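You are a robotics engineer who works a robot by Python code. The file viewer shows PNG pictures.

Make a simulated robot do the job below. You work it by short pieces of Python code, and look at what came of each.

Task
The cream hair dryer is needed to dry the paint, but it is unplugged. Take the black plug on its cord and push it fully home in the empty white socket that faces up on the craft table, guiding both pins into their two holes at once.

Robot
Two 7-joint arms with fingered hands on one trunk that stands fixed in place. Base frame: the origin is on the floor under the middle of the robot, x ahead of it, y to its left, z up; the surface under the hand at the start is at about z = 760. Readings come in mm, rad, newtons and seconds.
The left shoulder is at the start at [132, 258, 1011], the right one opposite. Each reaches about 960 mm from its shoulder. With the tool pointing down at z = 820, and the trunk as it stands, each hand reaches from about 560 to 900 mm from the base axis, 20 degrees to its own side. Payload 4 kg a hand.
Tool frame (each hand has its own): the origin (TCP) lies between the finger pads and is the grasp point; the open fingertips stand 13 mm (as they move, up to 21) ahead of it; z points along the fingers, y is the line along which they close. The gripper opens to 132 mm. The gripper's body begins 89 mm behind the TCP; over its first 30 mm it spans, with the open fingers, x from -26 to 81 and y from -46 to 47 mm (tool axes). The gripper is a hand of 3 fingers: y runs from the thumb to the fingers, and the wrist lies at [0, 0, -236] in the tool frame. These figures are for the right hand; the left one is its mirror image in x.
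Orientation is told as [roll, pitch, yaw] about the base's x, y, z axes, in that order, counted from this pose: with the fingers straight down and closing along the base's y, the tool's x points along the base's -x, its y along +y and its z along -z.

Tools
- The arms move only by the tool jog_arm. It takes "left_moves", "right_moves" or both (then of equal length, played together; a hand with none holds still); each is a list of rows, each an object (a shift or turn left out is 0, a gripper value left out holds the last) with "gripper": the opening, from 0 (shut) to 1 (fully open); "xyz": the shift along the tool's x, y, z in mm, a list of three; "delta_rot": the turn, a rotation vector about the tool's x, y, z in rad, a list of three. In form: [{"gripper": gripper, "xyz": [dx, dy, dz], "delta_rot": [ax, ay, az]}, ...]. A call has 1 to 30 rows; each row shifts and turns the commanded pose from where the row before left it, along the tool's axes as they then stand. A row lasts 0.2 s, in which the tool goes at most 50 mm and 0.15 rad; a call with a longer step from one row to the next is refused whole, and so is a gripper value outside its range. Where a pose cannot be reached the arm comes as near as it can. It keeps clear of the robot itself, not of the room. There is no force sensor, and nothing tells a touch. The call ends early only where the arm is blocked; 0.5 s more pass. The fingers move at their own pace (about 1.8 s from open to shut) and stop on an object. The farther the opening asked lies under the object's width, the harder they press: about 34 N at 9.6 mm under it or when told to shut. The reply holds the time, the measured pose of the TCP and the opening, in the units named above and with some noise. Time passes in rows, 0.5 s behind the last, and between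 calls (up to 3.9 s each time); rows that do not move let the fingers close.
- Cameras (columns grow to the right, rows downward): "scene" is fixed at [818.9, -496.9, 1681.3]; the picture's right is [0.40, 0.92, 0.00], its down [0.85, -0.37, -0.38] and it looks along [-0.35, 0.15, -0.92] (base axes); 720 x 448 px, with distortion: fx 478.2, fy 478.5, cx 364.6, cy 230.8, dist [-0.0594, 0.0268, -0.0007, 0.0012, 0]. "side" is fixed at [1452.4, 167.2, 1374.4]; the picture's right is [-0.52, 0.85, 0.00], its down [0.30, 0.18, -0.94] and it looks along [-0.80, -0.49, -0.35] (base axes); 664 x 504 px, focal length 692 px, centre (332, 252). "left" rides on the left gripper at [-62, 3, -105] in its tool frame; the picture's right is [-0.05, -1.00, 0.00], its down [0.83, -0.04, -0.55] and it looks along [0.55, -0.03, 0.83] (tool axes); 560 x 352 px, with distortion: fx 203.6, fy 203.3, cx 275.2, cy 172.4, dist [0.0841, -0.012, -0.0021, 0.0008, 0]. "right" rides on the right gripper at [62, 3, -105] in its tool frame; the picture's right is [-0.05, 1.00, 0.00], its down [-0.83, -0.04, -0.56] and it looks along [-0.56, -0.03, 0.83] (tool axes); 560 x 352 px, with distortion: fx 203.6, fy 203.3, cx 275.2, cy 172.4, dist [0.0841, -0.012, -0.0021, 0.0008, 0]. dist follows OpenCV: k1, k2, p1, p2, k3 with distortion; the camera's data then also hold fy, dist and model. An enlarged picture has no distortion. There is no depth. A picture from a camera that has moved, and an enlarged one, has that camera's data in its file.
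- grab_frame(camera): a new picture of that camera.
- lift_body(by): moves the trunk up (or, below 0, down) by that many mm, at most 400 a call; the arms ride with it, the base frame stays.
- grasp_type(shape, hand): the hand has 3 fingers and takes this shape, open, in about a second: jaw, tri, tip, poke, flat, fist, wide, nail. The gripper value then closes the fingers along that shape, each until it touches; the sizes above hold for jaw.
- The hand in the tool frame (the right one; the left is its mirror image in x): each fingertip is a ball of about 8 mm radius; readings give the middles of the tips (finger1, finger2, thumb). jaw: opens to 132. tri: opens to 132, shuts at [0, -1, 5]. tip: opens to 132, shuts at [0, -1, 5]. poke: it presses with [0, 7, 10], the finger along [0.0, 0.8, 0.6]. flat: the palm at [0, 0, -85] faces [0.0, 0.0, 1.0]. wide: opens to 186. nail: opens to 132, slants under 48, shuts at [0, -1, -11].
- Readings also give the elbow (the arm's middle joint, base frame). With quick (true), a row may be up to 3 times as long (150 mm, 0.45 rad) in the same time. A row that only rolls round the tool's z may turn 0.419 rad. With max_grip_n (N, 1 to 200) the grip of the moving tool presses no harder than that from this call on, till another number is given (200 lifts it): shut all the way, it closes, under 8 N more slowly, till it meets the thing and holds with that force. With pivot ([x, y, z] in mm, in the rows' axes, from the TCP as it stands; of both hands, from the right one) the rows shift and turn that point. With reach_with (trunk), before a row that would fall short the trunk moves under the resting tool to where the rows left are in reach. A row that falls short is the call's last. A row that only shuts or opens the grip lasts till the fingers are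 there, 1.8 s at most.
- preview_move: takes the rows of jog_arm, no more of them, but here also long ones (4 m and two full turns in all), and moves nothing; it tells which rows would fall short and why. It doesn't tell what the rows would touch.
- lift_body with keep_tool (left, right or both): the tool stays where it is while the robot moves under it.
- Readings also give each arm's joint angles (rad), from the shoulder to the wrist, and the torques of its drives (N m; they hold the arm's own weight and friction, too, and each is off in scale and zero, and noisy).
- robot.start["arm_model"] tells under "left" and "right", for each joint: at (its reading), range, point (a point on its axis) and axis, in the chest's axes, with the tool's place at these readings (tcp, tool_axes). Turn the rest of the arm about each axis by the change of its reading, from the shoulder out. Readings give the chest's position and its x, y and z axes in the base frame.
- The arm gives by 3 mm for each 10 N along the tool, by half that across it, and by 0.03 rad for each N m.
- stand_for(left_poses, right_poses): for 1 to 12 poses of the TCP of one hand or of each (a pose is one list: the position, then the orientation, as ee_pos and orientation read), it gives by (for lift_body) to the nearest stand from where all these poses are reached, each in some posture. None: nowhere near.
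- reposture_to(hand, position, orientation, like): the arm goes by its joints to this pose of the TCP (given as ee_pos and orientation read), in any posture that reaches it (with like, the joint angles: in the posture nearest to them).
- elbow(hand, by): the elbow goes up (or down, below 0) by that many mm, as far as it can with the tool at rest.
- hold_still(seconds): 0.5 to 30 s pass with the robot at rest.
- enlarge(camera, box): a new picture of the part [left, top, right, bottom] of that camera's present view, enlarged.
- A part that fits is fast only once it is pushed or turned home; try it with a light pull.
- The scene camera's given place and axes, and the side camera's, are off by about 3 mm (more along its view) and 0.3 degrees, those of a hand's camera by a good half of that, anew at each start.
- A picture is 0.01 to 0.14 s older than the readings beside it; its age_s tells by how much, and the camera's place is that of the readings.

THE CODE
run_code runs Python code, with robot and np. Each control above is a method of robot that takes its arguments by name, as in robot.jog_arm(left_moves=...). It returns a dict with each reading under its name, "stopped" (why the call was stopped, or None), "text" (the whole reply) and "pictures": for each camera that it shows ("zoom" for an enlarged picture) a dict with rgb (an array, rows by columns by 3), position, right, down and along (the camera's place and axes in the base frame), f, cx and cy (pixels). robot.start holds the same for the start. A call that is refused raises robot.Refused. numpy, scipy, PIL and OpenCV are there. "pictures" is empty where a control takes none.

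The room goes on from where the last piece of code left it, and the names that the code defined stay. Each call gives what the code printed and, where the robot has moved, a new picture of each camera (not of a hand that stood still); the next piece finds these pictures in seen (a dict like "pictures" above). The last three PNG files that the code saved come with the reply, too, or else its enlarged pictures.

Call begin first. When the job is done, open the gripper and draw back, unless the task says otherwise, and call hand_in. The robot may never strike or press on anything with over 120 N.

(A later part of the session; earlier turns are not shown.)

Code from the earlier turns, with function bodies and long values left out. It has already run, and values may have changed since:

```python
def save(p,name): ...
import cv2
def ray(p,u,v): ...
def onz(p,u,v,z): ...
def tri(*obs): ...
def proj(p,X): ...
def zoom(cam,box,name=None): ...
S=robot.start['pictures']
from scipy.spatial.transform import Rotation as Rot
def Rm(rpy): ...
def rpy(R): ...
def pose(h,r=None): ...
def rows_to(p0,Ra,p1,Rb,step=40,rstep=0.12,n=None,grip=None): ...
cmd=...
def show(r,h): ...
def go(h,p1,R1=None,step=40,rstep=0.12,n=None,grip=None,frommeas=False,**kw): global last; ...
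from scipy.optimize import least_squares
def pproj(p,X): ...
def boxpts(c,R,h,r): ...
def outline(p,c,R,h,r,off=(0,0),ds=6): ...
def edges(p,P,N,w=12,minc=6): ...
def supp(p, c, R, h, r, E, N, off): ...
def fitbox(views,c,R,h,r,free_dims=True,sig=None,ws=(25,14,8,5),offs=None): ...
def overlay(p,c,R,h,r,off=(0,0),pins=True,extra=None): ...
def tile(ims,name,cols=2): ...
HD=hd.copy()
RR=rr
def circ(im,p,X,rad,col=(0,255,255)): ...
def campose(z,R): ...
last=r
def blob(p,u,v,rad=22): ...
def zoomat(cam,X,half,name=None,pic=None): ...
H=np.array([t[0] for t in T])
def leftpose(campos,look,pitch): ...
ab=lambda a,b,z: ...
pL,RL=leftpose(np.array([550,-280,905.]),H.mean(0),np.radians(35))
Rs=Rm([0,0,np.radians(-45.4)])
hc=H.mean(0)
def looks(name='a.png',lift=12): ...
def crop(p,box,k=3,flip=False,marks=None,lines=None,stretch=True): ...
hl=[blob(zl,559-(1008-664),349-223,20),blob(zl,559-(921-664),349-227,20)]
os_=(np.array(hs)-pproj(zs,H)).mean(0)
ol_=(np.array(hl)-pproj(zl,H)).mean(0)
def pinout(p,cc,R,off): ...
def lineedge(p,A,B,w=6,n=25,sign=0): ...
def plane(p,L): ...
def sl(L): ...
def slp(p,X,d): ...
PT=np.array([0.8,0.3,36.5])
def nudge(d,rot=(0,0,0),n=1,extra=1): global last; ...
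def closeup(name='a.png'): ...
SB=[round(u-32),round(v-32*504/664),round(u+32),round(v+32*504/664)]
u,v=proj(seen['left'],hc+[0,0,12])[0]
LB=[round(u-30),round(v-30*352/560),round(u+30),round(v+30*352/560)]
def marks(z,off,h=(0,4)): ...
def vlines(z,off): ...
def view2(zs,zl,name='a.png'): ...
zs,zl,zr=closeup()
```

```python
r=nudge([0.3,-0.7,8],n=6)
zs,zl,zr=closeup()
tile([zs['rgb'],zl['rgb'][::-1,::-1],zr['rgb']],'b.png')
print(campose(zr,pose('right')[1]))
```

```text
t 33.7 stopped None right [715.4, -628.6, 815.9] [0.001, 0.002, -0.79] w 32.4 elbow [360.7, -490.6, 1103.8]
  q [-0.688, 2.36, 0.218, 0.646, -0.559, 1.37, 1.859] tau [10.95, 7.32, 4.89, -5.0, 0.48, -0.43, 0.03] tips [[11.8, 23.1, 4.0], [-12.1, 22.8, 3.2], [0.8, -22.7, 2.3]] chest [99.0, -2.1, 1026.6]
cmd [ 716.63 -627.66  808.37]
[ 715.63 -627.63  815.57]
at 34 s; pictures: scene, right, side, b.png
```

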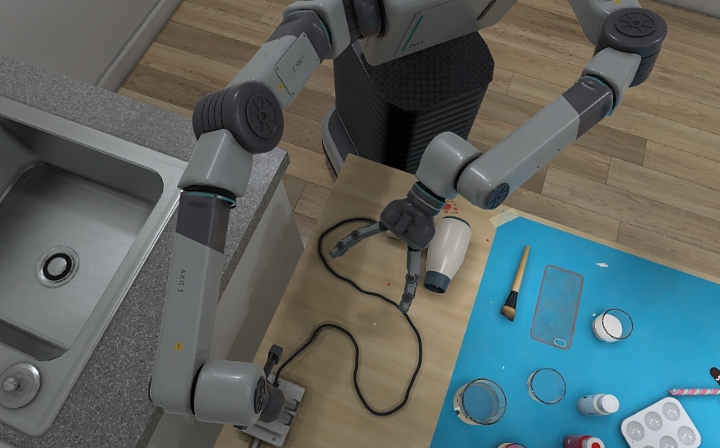

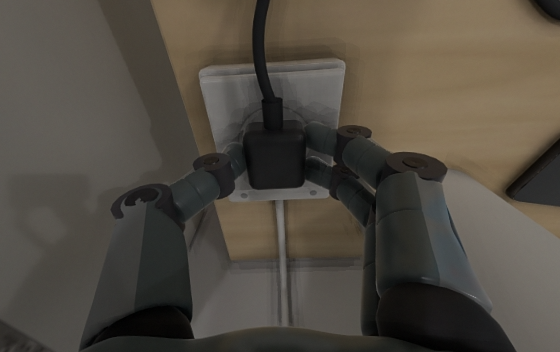

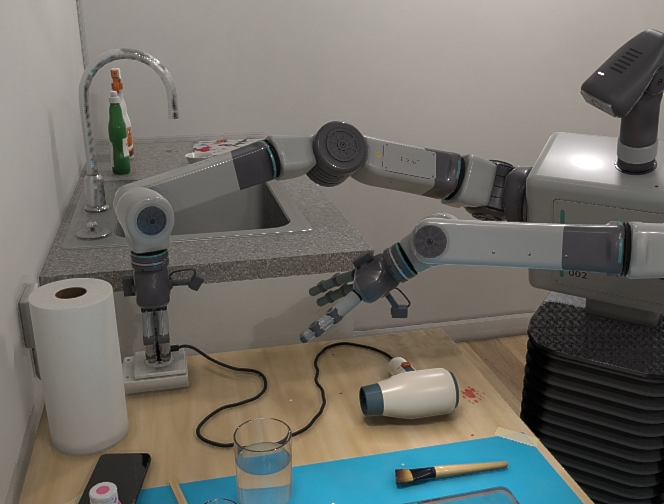

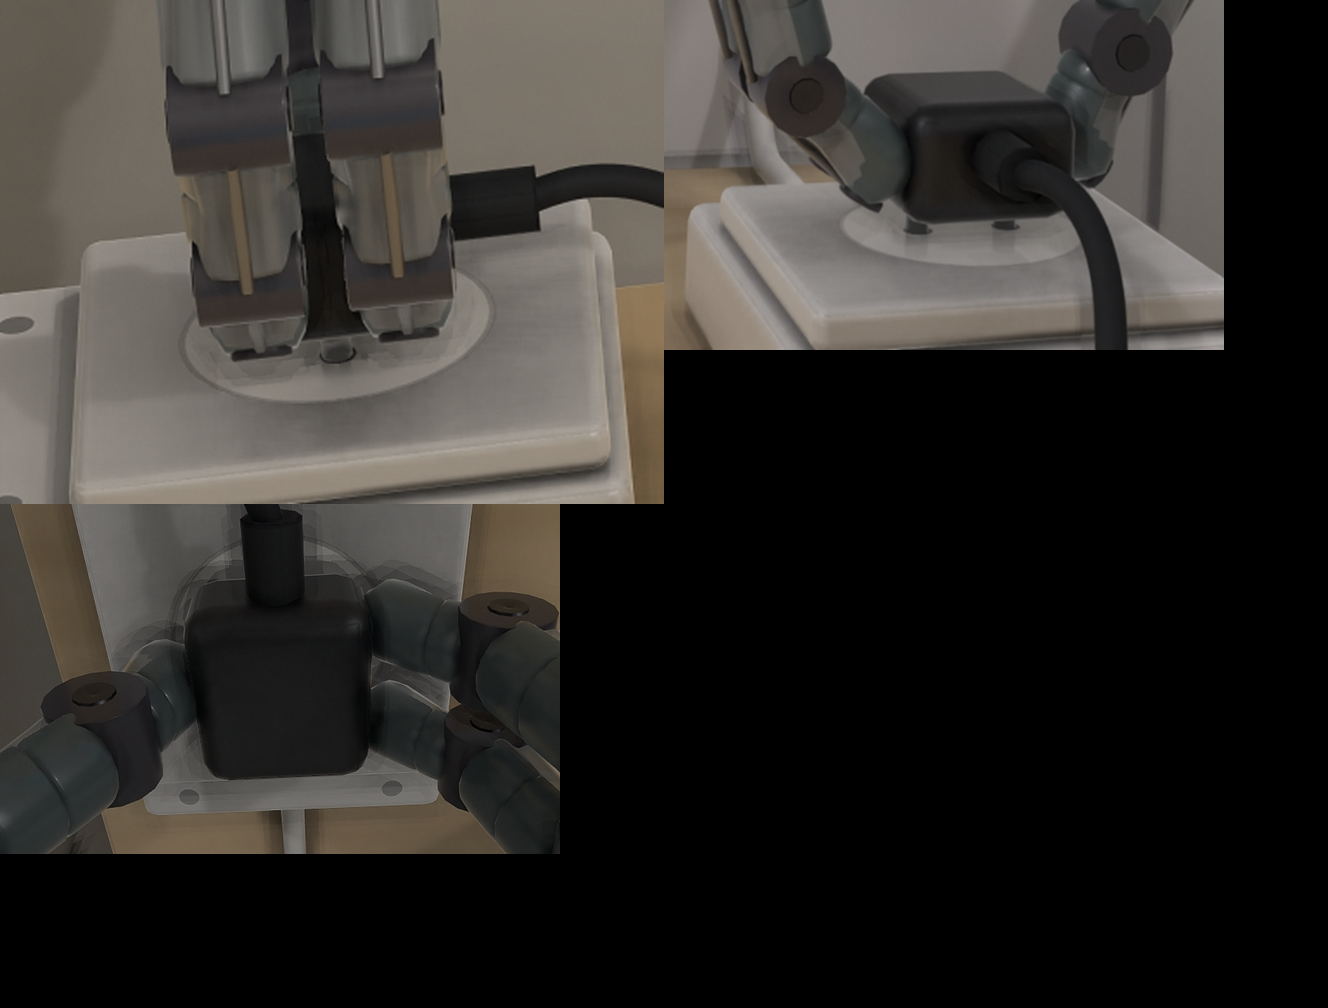

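```python
r=nudge([0,0,8],n=6)
zs,zl,zr=closeup()
tile([zs['rgb'],zl['rgb'][::-1,::-1],zr['rgb']],'b.png')
print(campose(zr,pose('right')[1]))
```

```text
t 36.0 stopped None right [714.8, -629.0, 810.8] [0.0, 0.006, -0.791] w 34.4 elbow [361.3, -491.4, 1099.1]
  q [-0.703, 2.361, 0.22, 0.642, -0.552, 1.365, 1.859] tau [9.63, 7.45, 5.44, -2.68, 0.63, -0.63, 0.04] tips [[11.8, 23.1, 4.0], [-12.1, 22.8, 3.2], [0.8, -22.7, 2.3]] chest [97.8, -1.0, 1026.4]
cmd [ 716.63 -627.66  800.37]
[ 716.22 -627.65  809.73]
at 36 s; pictures: scene, right, side, b.png
```

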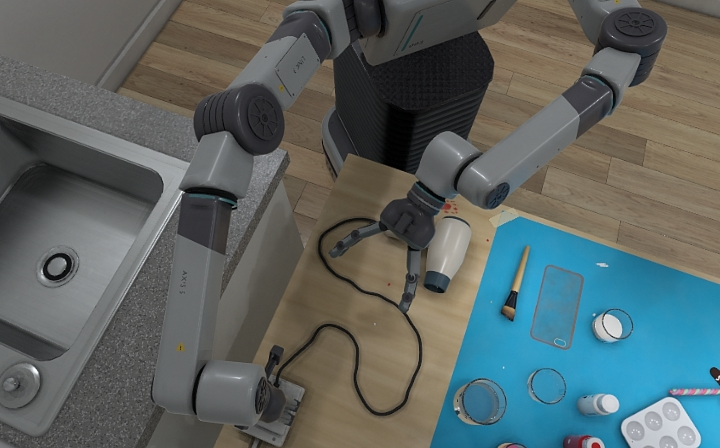

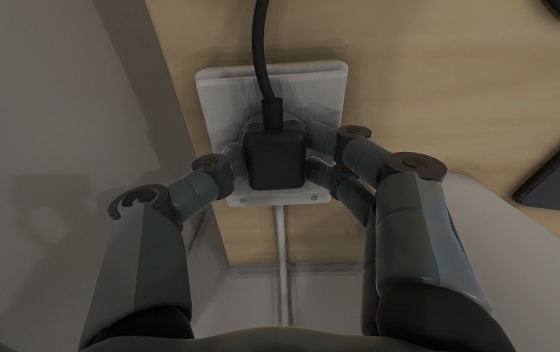

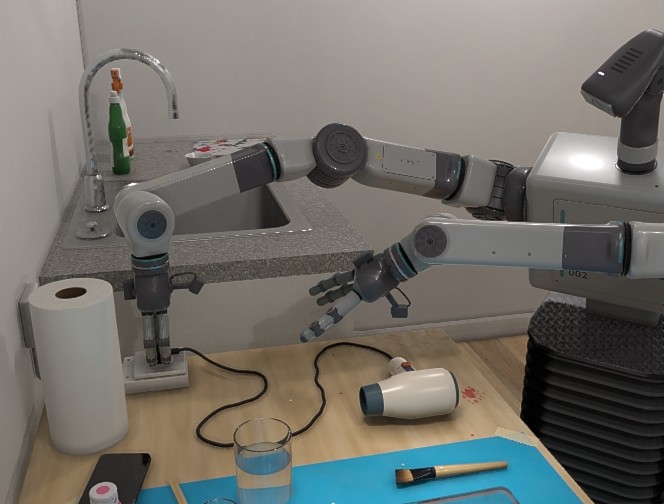

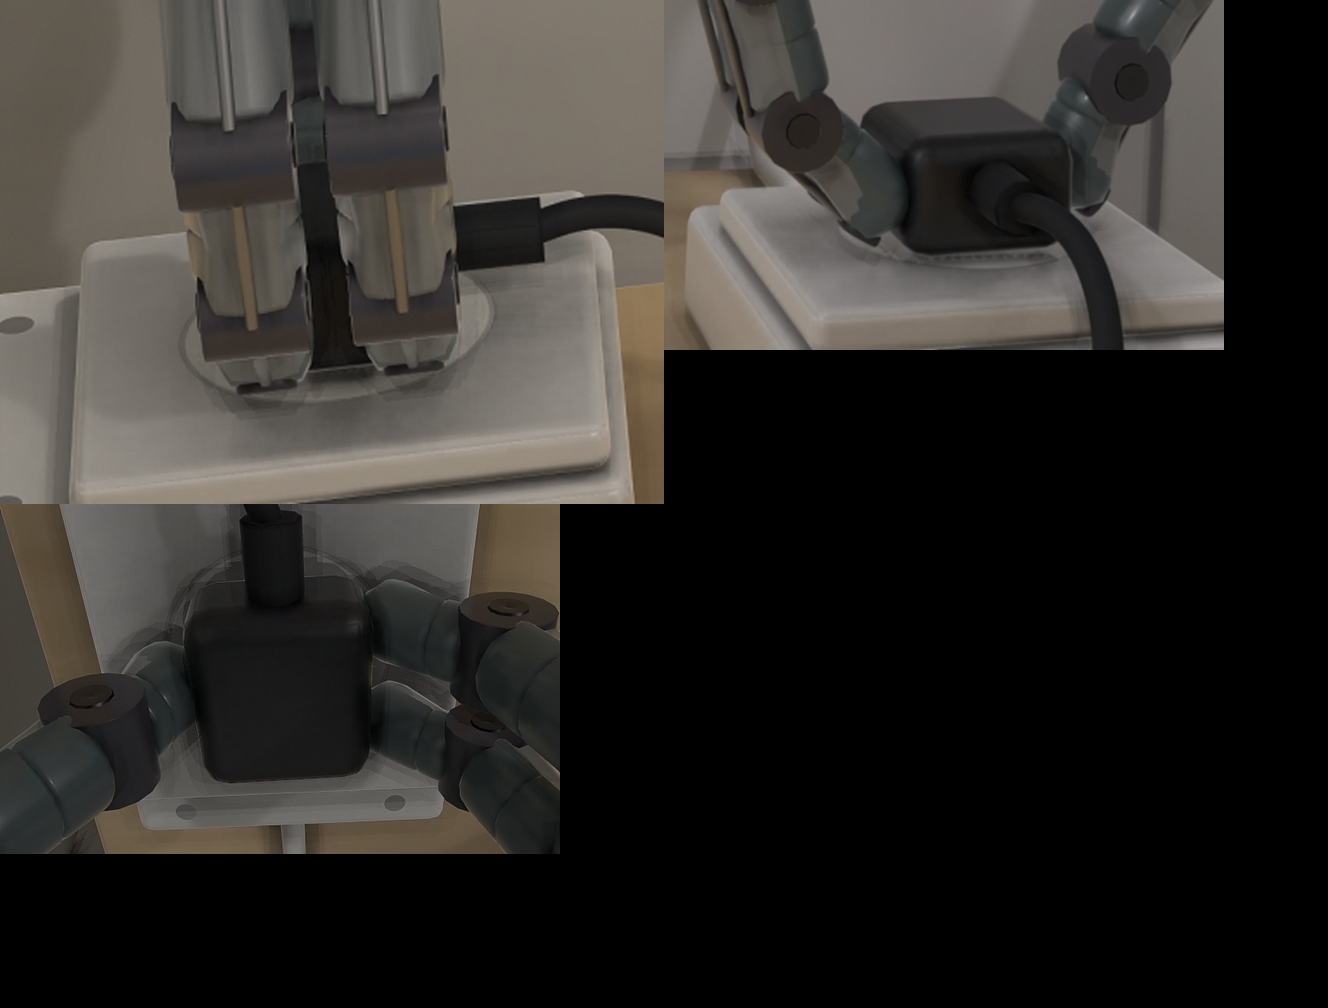

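```python
zs_a,zl_a=zs,zl
r=nudge([0,0,5],n=4)
zs,zl,zr=closeup()
tile([zs['rgb'],zl['rgb'][::-1,::-1],zr['rgb']],'b.png')
print(campose(zr,pose('right')[1]))
for z in (zs_a,zs): print(lineedge(z,(465,204),(530,198),w=8)[0].ravel(),lineedge(z,(318,369),(362,365),w=6)[0].ravel())
```

```text
t 37.0 stopped None right [714.6, -629.1, 810.4] [0.005, 0.002, -0.791] w 34.4 elbow [361.9, -494.0, 1101.3]
  q [-0.703, 2.358, 0.22, 0.648, -0.55, 1.356, 1.859] tau [6.39, 5.37, 3.45, -0.34, 0.2, -0.27, -0.03] tips [[11.8, 23.1, 4.0], [-12.1, 22.8, 3.2], [0.8, -22.7, 2.3]] chest [97.3, -0.5, 1026.6]
cmd [ 716.63 -627.66  795.37]
[ 716.49 -628.08  810.26]
[465.03 204.35 529.94 197.33] [317.95 368.42 361.88 363.64]
[465.06 204.65 529.97 197.65] [317.94 368.38 361.87 363.57]
at 37 s; pictures: scene, side, b.png
```

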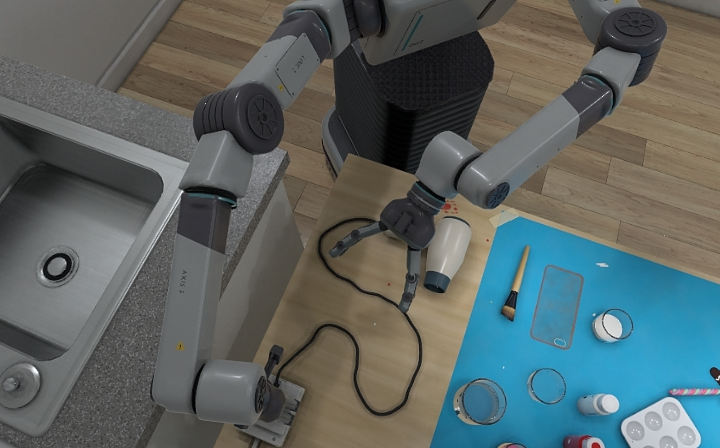

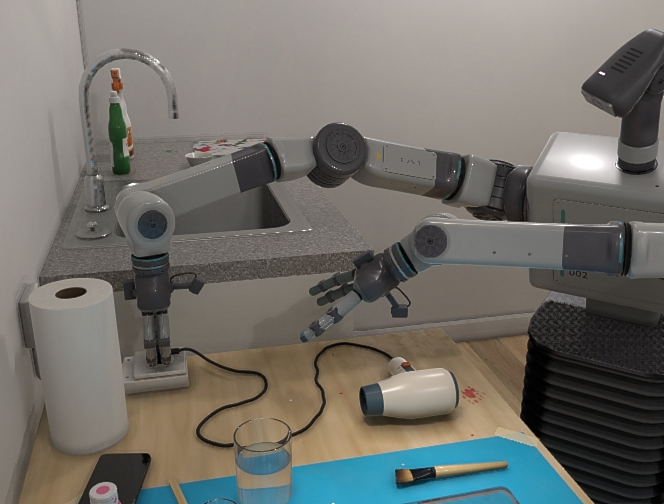

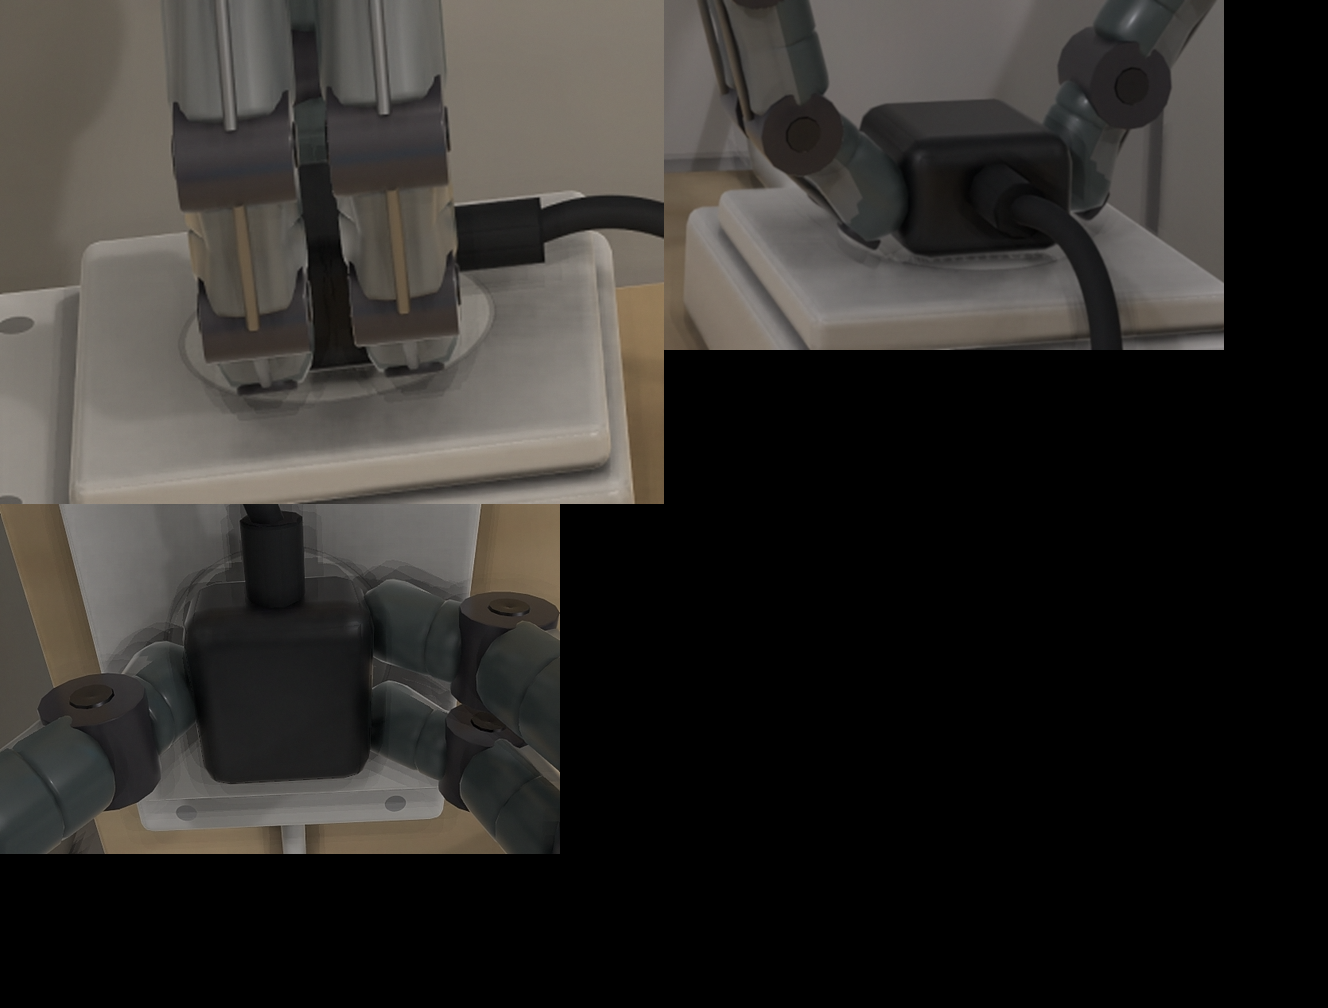

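```python
r=nudge([0,0,-13],n=6)
r=robot.jog_arm(right_moves=[{'gripper':62/132},{}]);last=r;show(r,'right')
zs_b,zl_b,zr_b=closeup()
r=nudge([0,0,-60],n=6)
zs,zl,zr=closeup()
tile([zs_b['rgb'],zl_b['rgb'][::-1,::-1],zs['rgb'],zl['rgb'][::-1,::-1]],'b.png')
```

```text
t 38.5 stopped None right [713.3, -628.4, 812.0] [0.003, 0.008, -0.789] w 34.0 elbow [360.3, -491.2, 1105.0]
  q [-0.689, 2.36, 0.215, 0.653, -0.553, 1.368, 1.861] tau [16.53, 8.8, 7.41, -9.24, 1.02, -0.58, 0.12] tips [[11.8, 23.1, 4.0], [-12.1, 22.8, 3.2], [0.8, -22.7, 2.3]] chest [100.9, -2.1, 1025.0]
cmd [ 716.63 -627.66  808.37]
t 40.1 stopped None right [715.1, -627.5, 809.7] [0.0, 0.012, -0.788] w 61.7 elbow [361.9, -491.7, 1103.9]
  q [-0.693, 2.361, 0.215, 0.651, -0.553, 1.368, 1.861] tau [15.57, 7.54, 6.05, -9.04, 0.65, 0.01, 0.0] tips [[12.1, 38.2, 4.7], [-11.9, 39.1, 4.5], [-0.6, -39.7, 4.1]] chest [101.3, -2.0, 1025.2]
t 41.7 stopped None right [714.7, -628.0, 871.8] [0.002, 0.012, -0.788] w 61.7 elbow [359.3, -485.0, 1124.0]
  q [-0.623, 2.391, 0.19, 0.59, -0.548, 1.48, 1.843] tau [15.53, 9.06, 6.0, -9.52, 0.65, 0.11, 0.01] tips [[12.1, 38.2, 4.7], [-11.9, 39.1, 4.5], [-0.6, -39.7, 4.1]] chest [101.2, -1.9, 1025.2]
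cmd [ 716.63 -627.66  868.37]
at 42 s; pictures: scene, right, side, b.png
```

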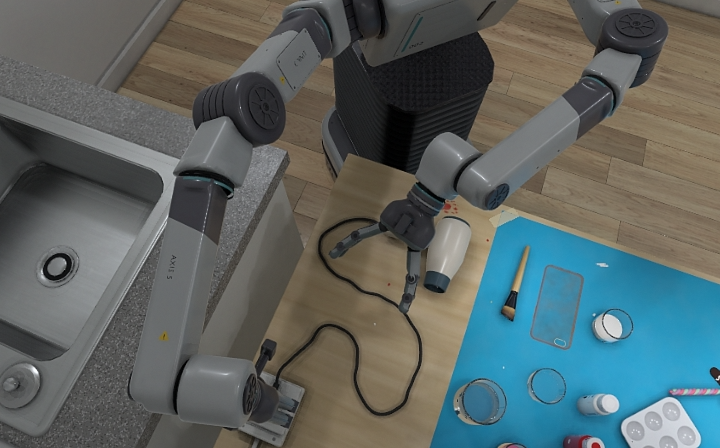

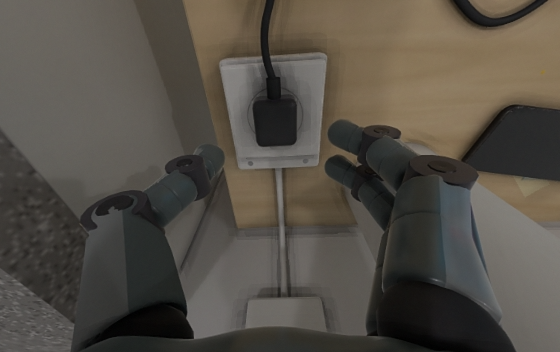

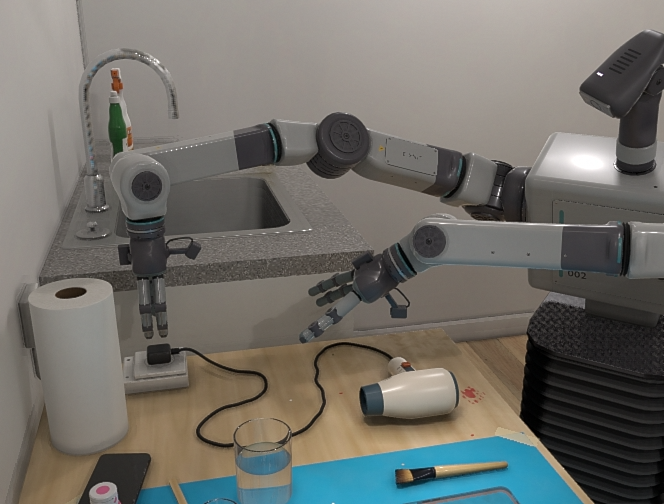

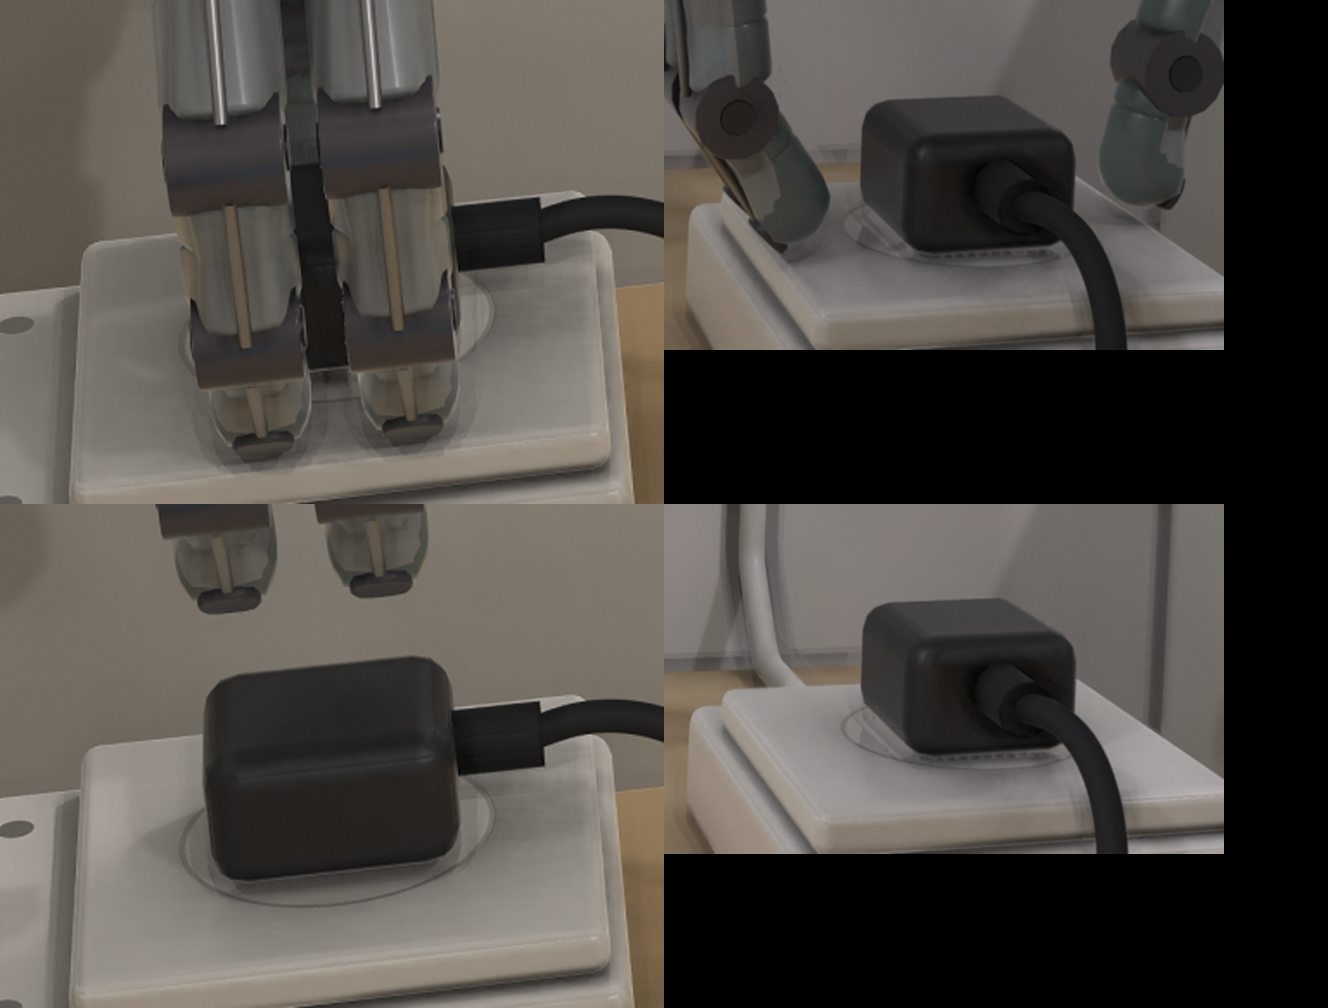

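```python
print(lineedge(zs,(465,204),(530,198),w=8)[0].ravel(),lineedge(zs,(318,369),(362,365),w=6)[0].ravel())
c0=hc+[0,0,HD[2]]
# left camera offset from the socket plate (template shift against the first close view)
def shift(a,b,box):
    x0,y0,x1,y1=box;g=lambda p:cv2.Laplacian(cv2.GaussianBlur(p['rgb'].astype(np.float32).mean(2),(0,0),1.5),cv2.CV_32F)
    m=cv2.matchTemplate(g(b)[y0-10:y1+10,x0-10:x1+10],g(a)[y0:y1,x0:x1],cv2.TM_CCOEFF_NORMED);j,i=np.unravel_index(m.argmax(),m.shape);return np.array([i-10,j-10]),m.max()
c9,R9,_,_,o9,e,sc=fitbox([zs],c0,Rs,HD,RR,free_dims=False,sig=[0.001],ws=(10,6,4),offs=os_[None].copy())
def fit_fixed(z,off):
    cc=c0.copy()
    for w in (10,6,4):
        E,N=edges(z,*outline(z,cc,Rs,HD,RR,off),w=w)
        s=least_squares(lambda x:supp(z,c0+Rs@np.array([x[0],0,-x[1]]),Rs,HD,RR,E,N,off),[0,0],loss='cauchy',f_scale=1.)
        cc=c0+Rs@np.array([s.x[0],0,-s.x[1]])
    return s.x,np.median(np.abs(s.fun))
print('side: lateral, gap (mm)',fit_fixed(zs,os_))
tile([overlay(zs,c0,Rs,HD,RR,os_,pins=False),overlay(zl,c0,Rs,HD,RR,ol_,pins=False)[::-1,::-1]],'a.png')
```

```text
[465.05 204.54 529.95 197.51] [317.94 368.29 361.87 363.57]
side: lateral, gap (mm) (array([0.06, 0.07]), np.float64(1.0031942092619346))
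at 42 s; pictures: a.png
```

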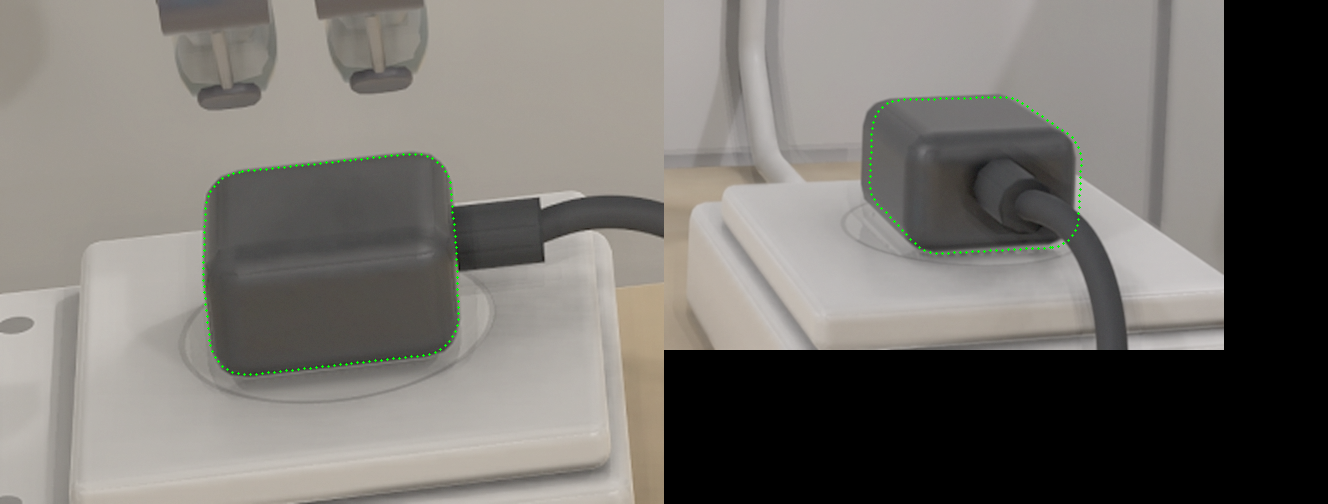

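```python
print(shift(zl_b,zl,(420,20,545,170)),shift(zl_a,zl,(420,20,545,170)))
ol2=(np.array(hl)-pproj(zl,H)).mean(0);print(ol_,ol2)
cc=c0.copy();Rr=Rs.copy()
V=[(zs,os_),(zl,ol2)]
for w in (12,6,4):
    ED=[edges(z,*outline(z,cc,Rr,HD,RR,o),w=w) for z,o in V]
    un=lambda x:(c0+Rs@np.array([x[0],x[1],-x[2]]),Rs@Rot.from_rotvec(x[3:]/50).as_matrix())
    s=least_squares(lambda x:np.concatenate([supp(z,*un(x),HD,RR,*ed,o) for (z,o),ed in zip(V,ED)]),np.zeros(6),loss='cauchy',f_scale=1.)
    cc,Rr=un(s.x)
print('dx,dy,gap',s.x[:3],'tilt deg',np.degrees(s.x[3:]/50),np.median(np.abs(s.fun)))
tile([overlay(zs,cc,Rr,HD,RR,os_,pins=False),overlay(zl,cc,Rr,HD,RR,ol2,pins=False)[::-1,::-1],crop(zl,[130,70,400,270],2,True)],'a.png')
```

```text
(array([-1,  1]), np.float32(0.4303171)) (array([-2,  4]), np.float32(0.9305898))
[-23.39   9.33] [-18.07  13.  ]
dx,dy,gap [-0.01  0.27  0.06] tilt deg [ 1.28 -0.2  -0.8 ] 0.7024186819049305
at 42 s; pictures: a.png
```

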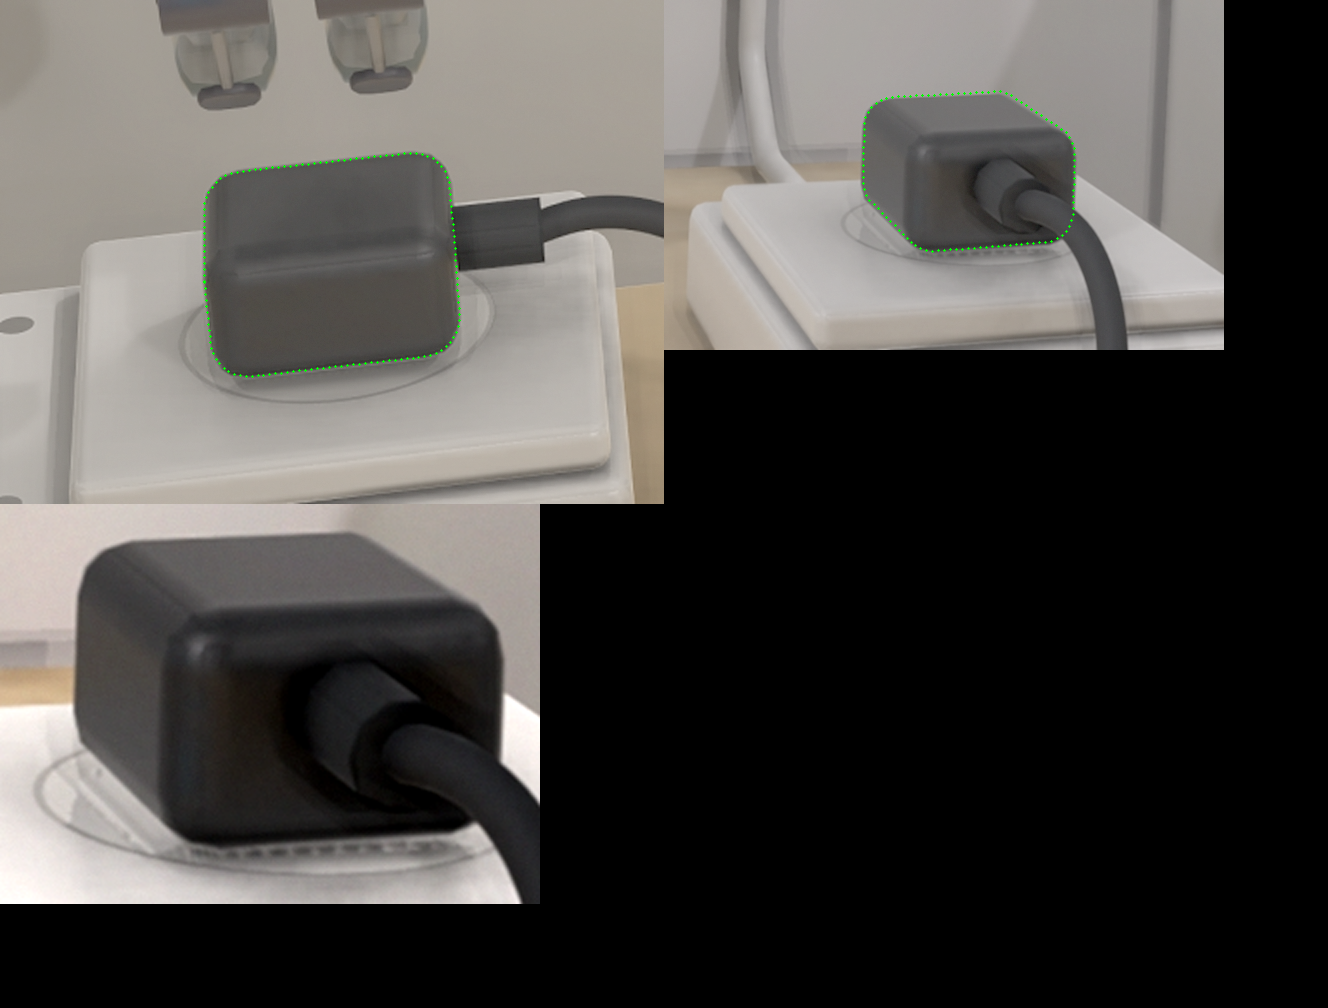

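```python
r=go('left',pL+[0,0,130],RL,n=5)
r=go('left',np.array(robot.start['left_ee_pos']),Rm([0,0,0]),n=20)
pp,Rc=cmd['right']
r=go('right',pp+[-20,20,50],n=4)
r=go('right',[560,-480,1020],step=30,grip=1.0)
r=robot.hold_still(seconds=2);last=r
zs_f=zoom('side',SB);zc_f=zoom('scene',[220,345,330,448])
print(lineedge(zs_f,(465,204),(530,198),w=8)[0].ravel(),fit_fixed(zs_f,os_))
a=robot.grab_frame(camera='scene')['pictures']['scene']['rgb'];b=robot.grab_frame(camera='side')['pictures']['side']['rgb']
df=lambda x,y:np.clip(np.abs(x.astype(int)-y.astype(int))*3,0,255).astype(np.uint8)
tile([zs_f['rgb'],zc_f['rgb'],df(a,S['scene']['rgb']),df(b,S['side']['rgb'])],'a.png')
```

```text
t 43.2 stopped None left [602.9, -390.6, 1031.2] [0.006, 0.961, 2.018] w 132.1 elbow [438.5, 149.3, 1119.2]
  q [2.281, -0.229, -1.518, 1.012, -1.457, 0.766, 1.78] tau [19.47, 4.31, 8.34, -1.77, 0.69, -0.67, 0.19] tips [[-11.7, 74.5, 5.1], [12.8, 73.8, 5.1], [-0.4, -74.8, 4.2]] chest [100.5, -4.1, 1024.5]
t 47.6 stopped None left [478.5, -97.2, 1053.6] [0.002, -0.001, -0.001] w 132.1 elbow [426.6, 260.4, 1186.5]
  q [2.464, 0.099, -1.457, 1.344, -1.096, 1.827, -0.236] tau [17.49, 3.72, 7.93, -3.09, 0.88, 0.05, 0.13] tips [[-11.7, 74.5, 5.1], [12.8, 73.8, 5.1], [-0.4, -74.8, 4.2]] chest [99.7, -1.9, 1027.3]
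t 49.4 stopped None right [693.5, -607.9, 921.8] [0.0, 0.012, -0.788] w 61.7 elbow [331.9, -491.3, 1161.0]
  q [-0.436, 2.363, 0.204, 0.745, -0.668, 1.518, 1.927] tau [14.76, 10.53, 6.77, -8.71, 0.67, -0.02, 0.07] tips [[12.6, 39.0, 4.8], [-11.9, 39.1, 4.5], [-0.6, -39.7, 4.1]] chest [99.4, -1.8, 1027.2]
t 51.6 stopped None right [560.2, -481.5, 1021.3] [0.0, 0.012, -0.788] w 132.2 elbow [183.6, -512.1, 1239.9]
  q [0.29, 2.297, 0.054, 1.485, -0.841, 1.585, 2.332] tau [9.6, 13.71, 11.25, -7.65, 0.82, 0.1, -0.03] tips [[11.8, 73.5, 5.0], [-12.0, 74.0, 4.7], [0.1, -74.9, 3.4]] chest [99.4, -1.9, 1025.5]
[465. 204. 530. 198.] (array([0.05, 0.1 ]), np.float64(0.9816062045046294))
at 54 s; pictures: scene, right, left, side, a.png
```

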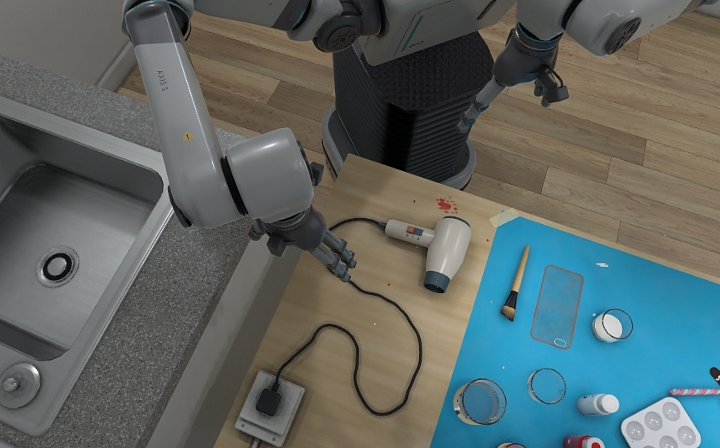

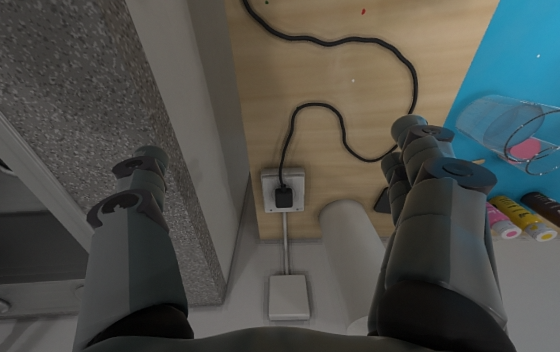

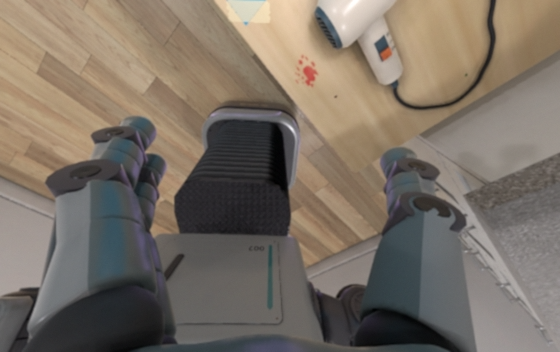

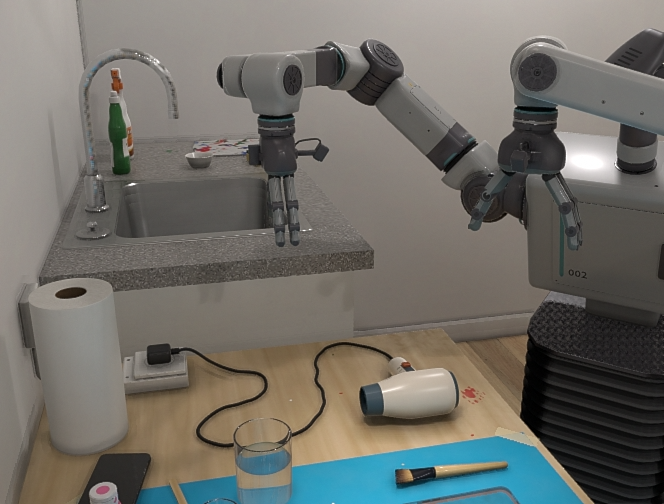

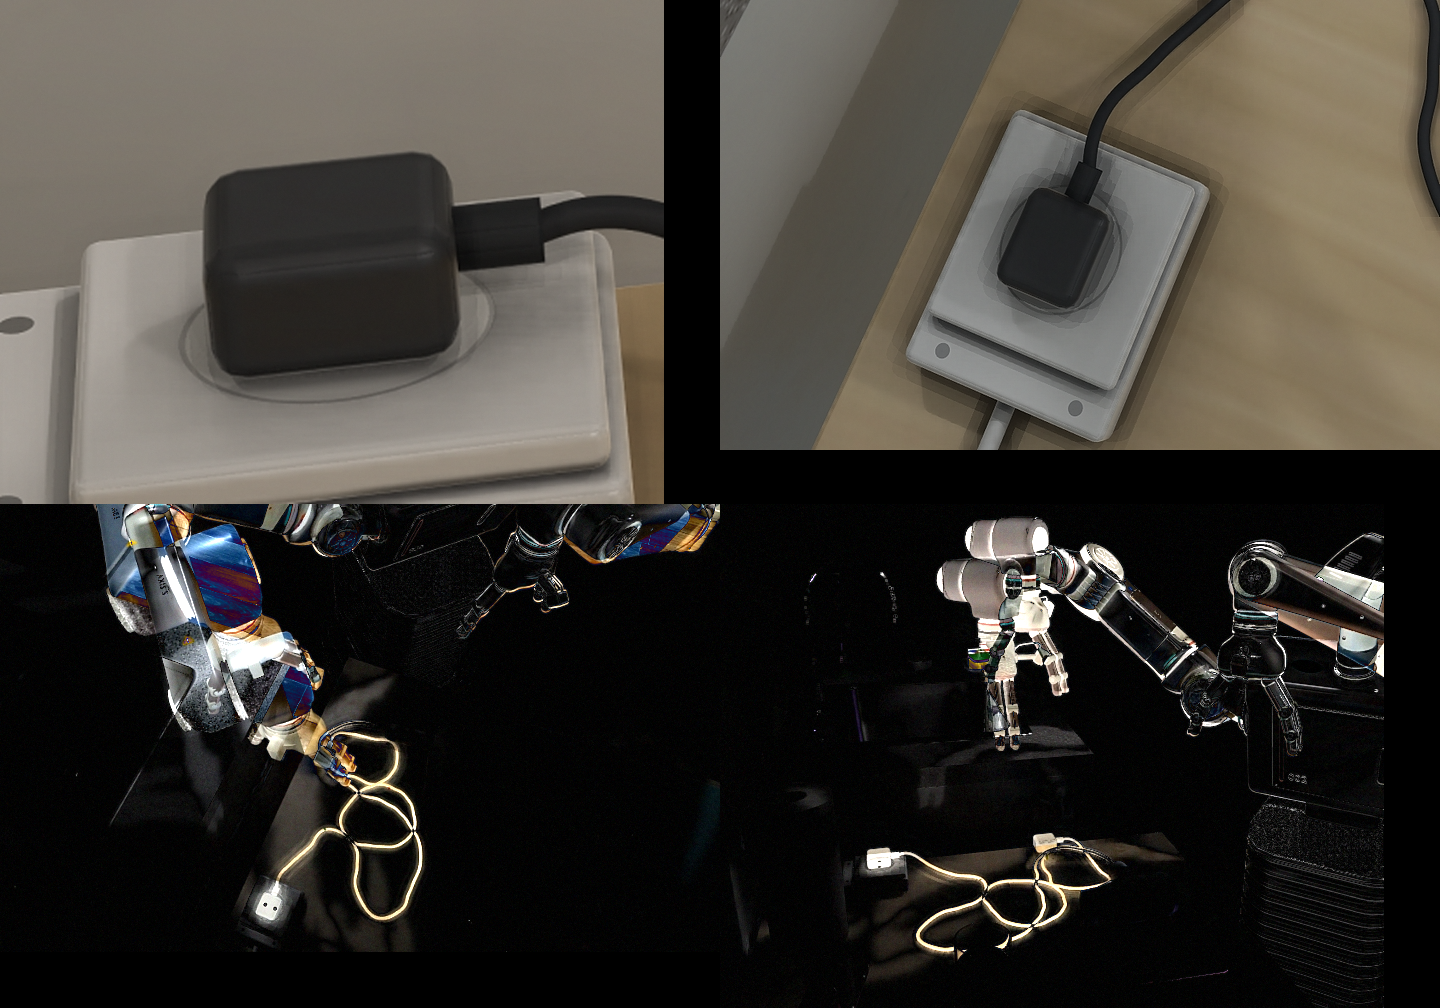

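Request:
hand_in()

```text
Handed in.
```

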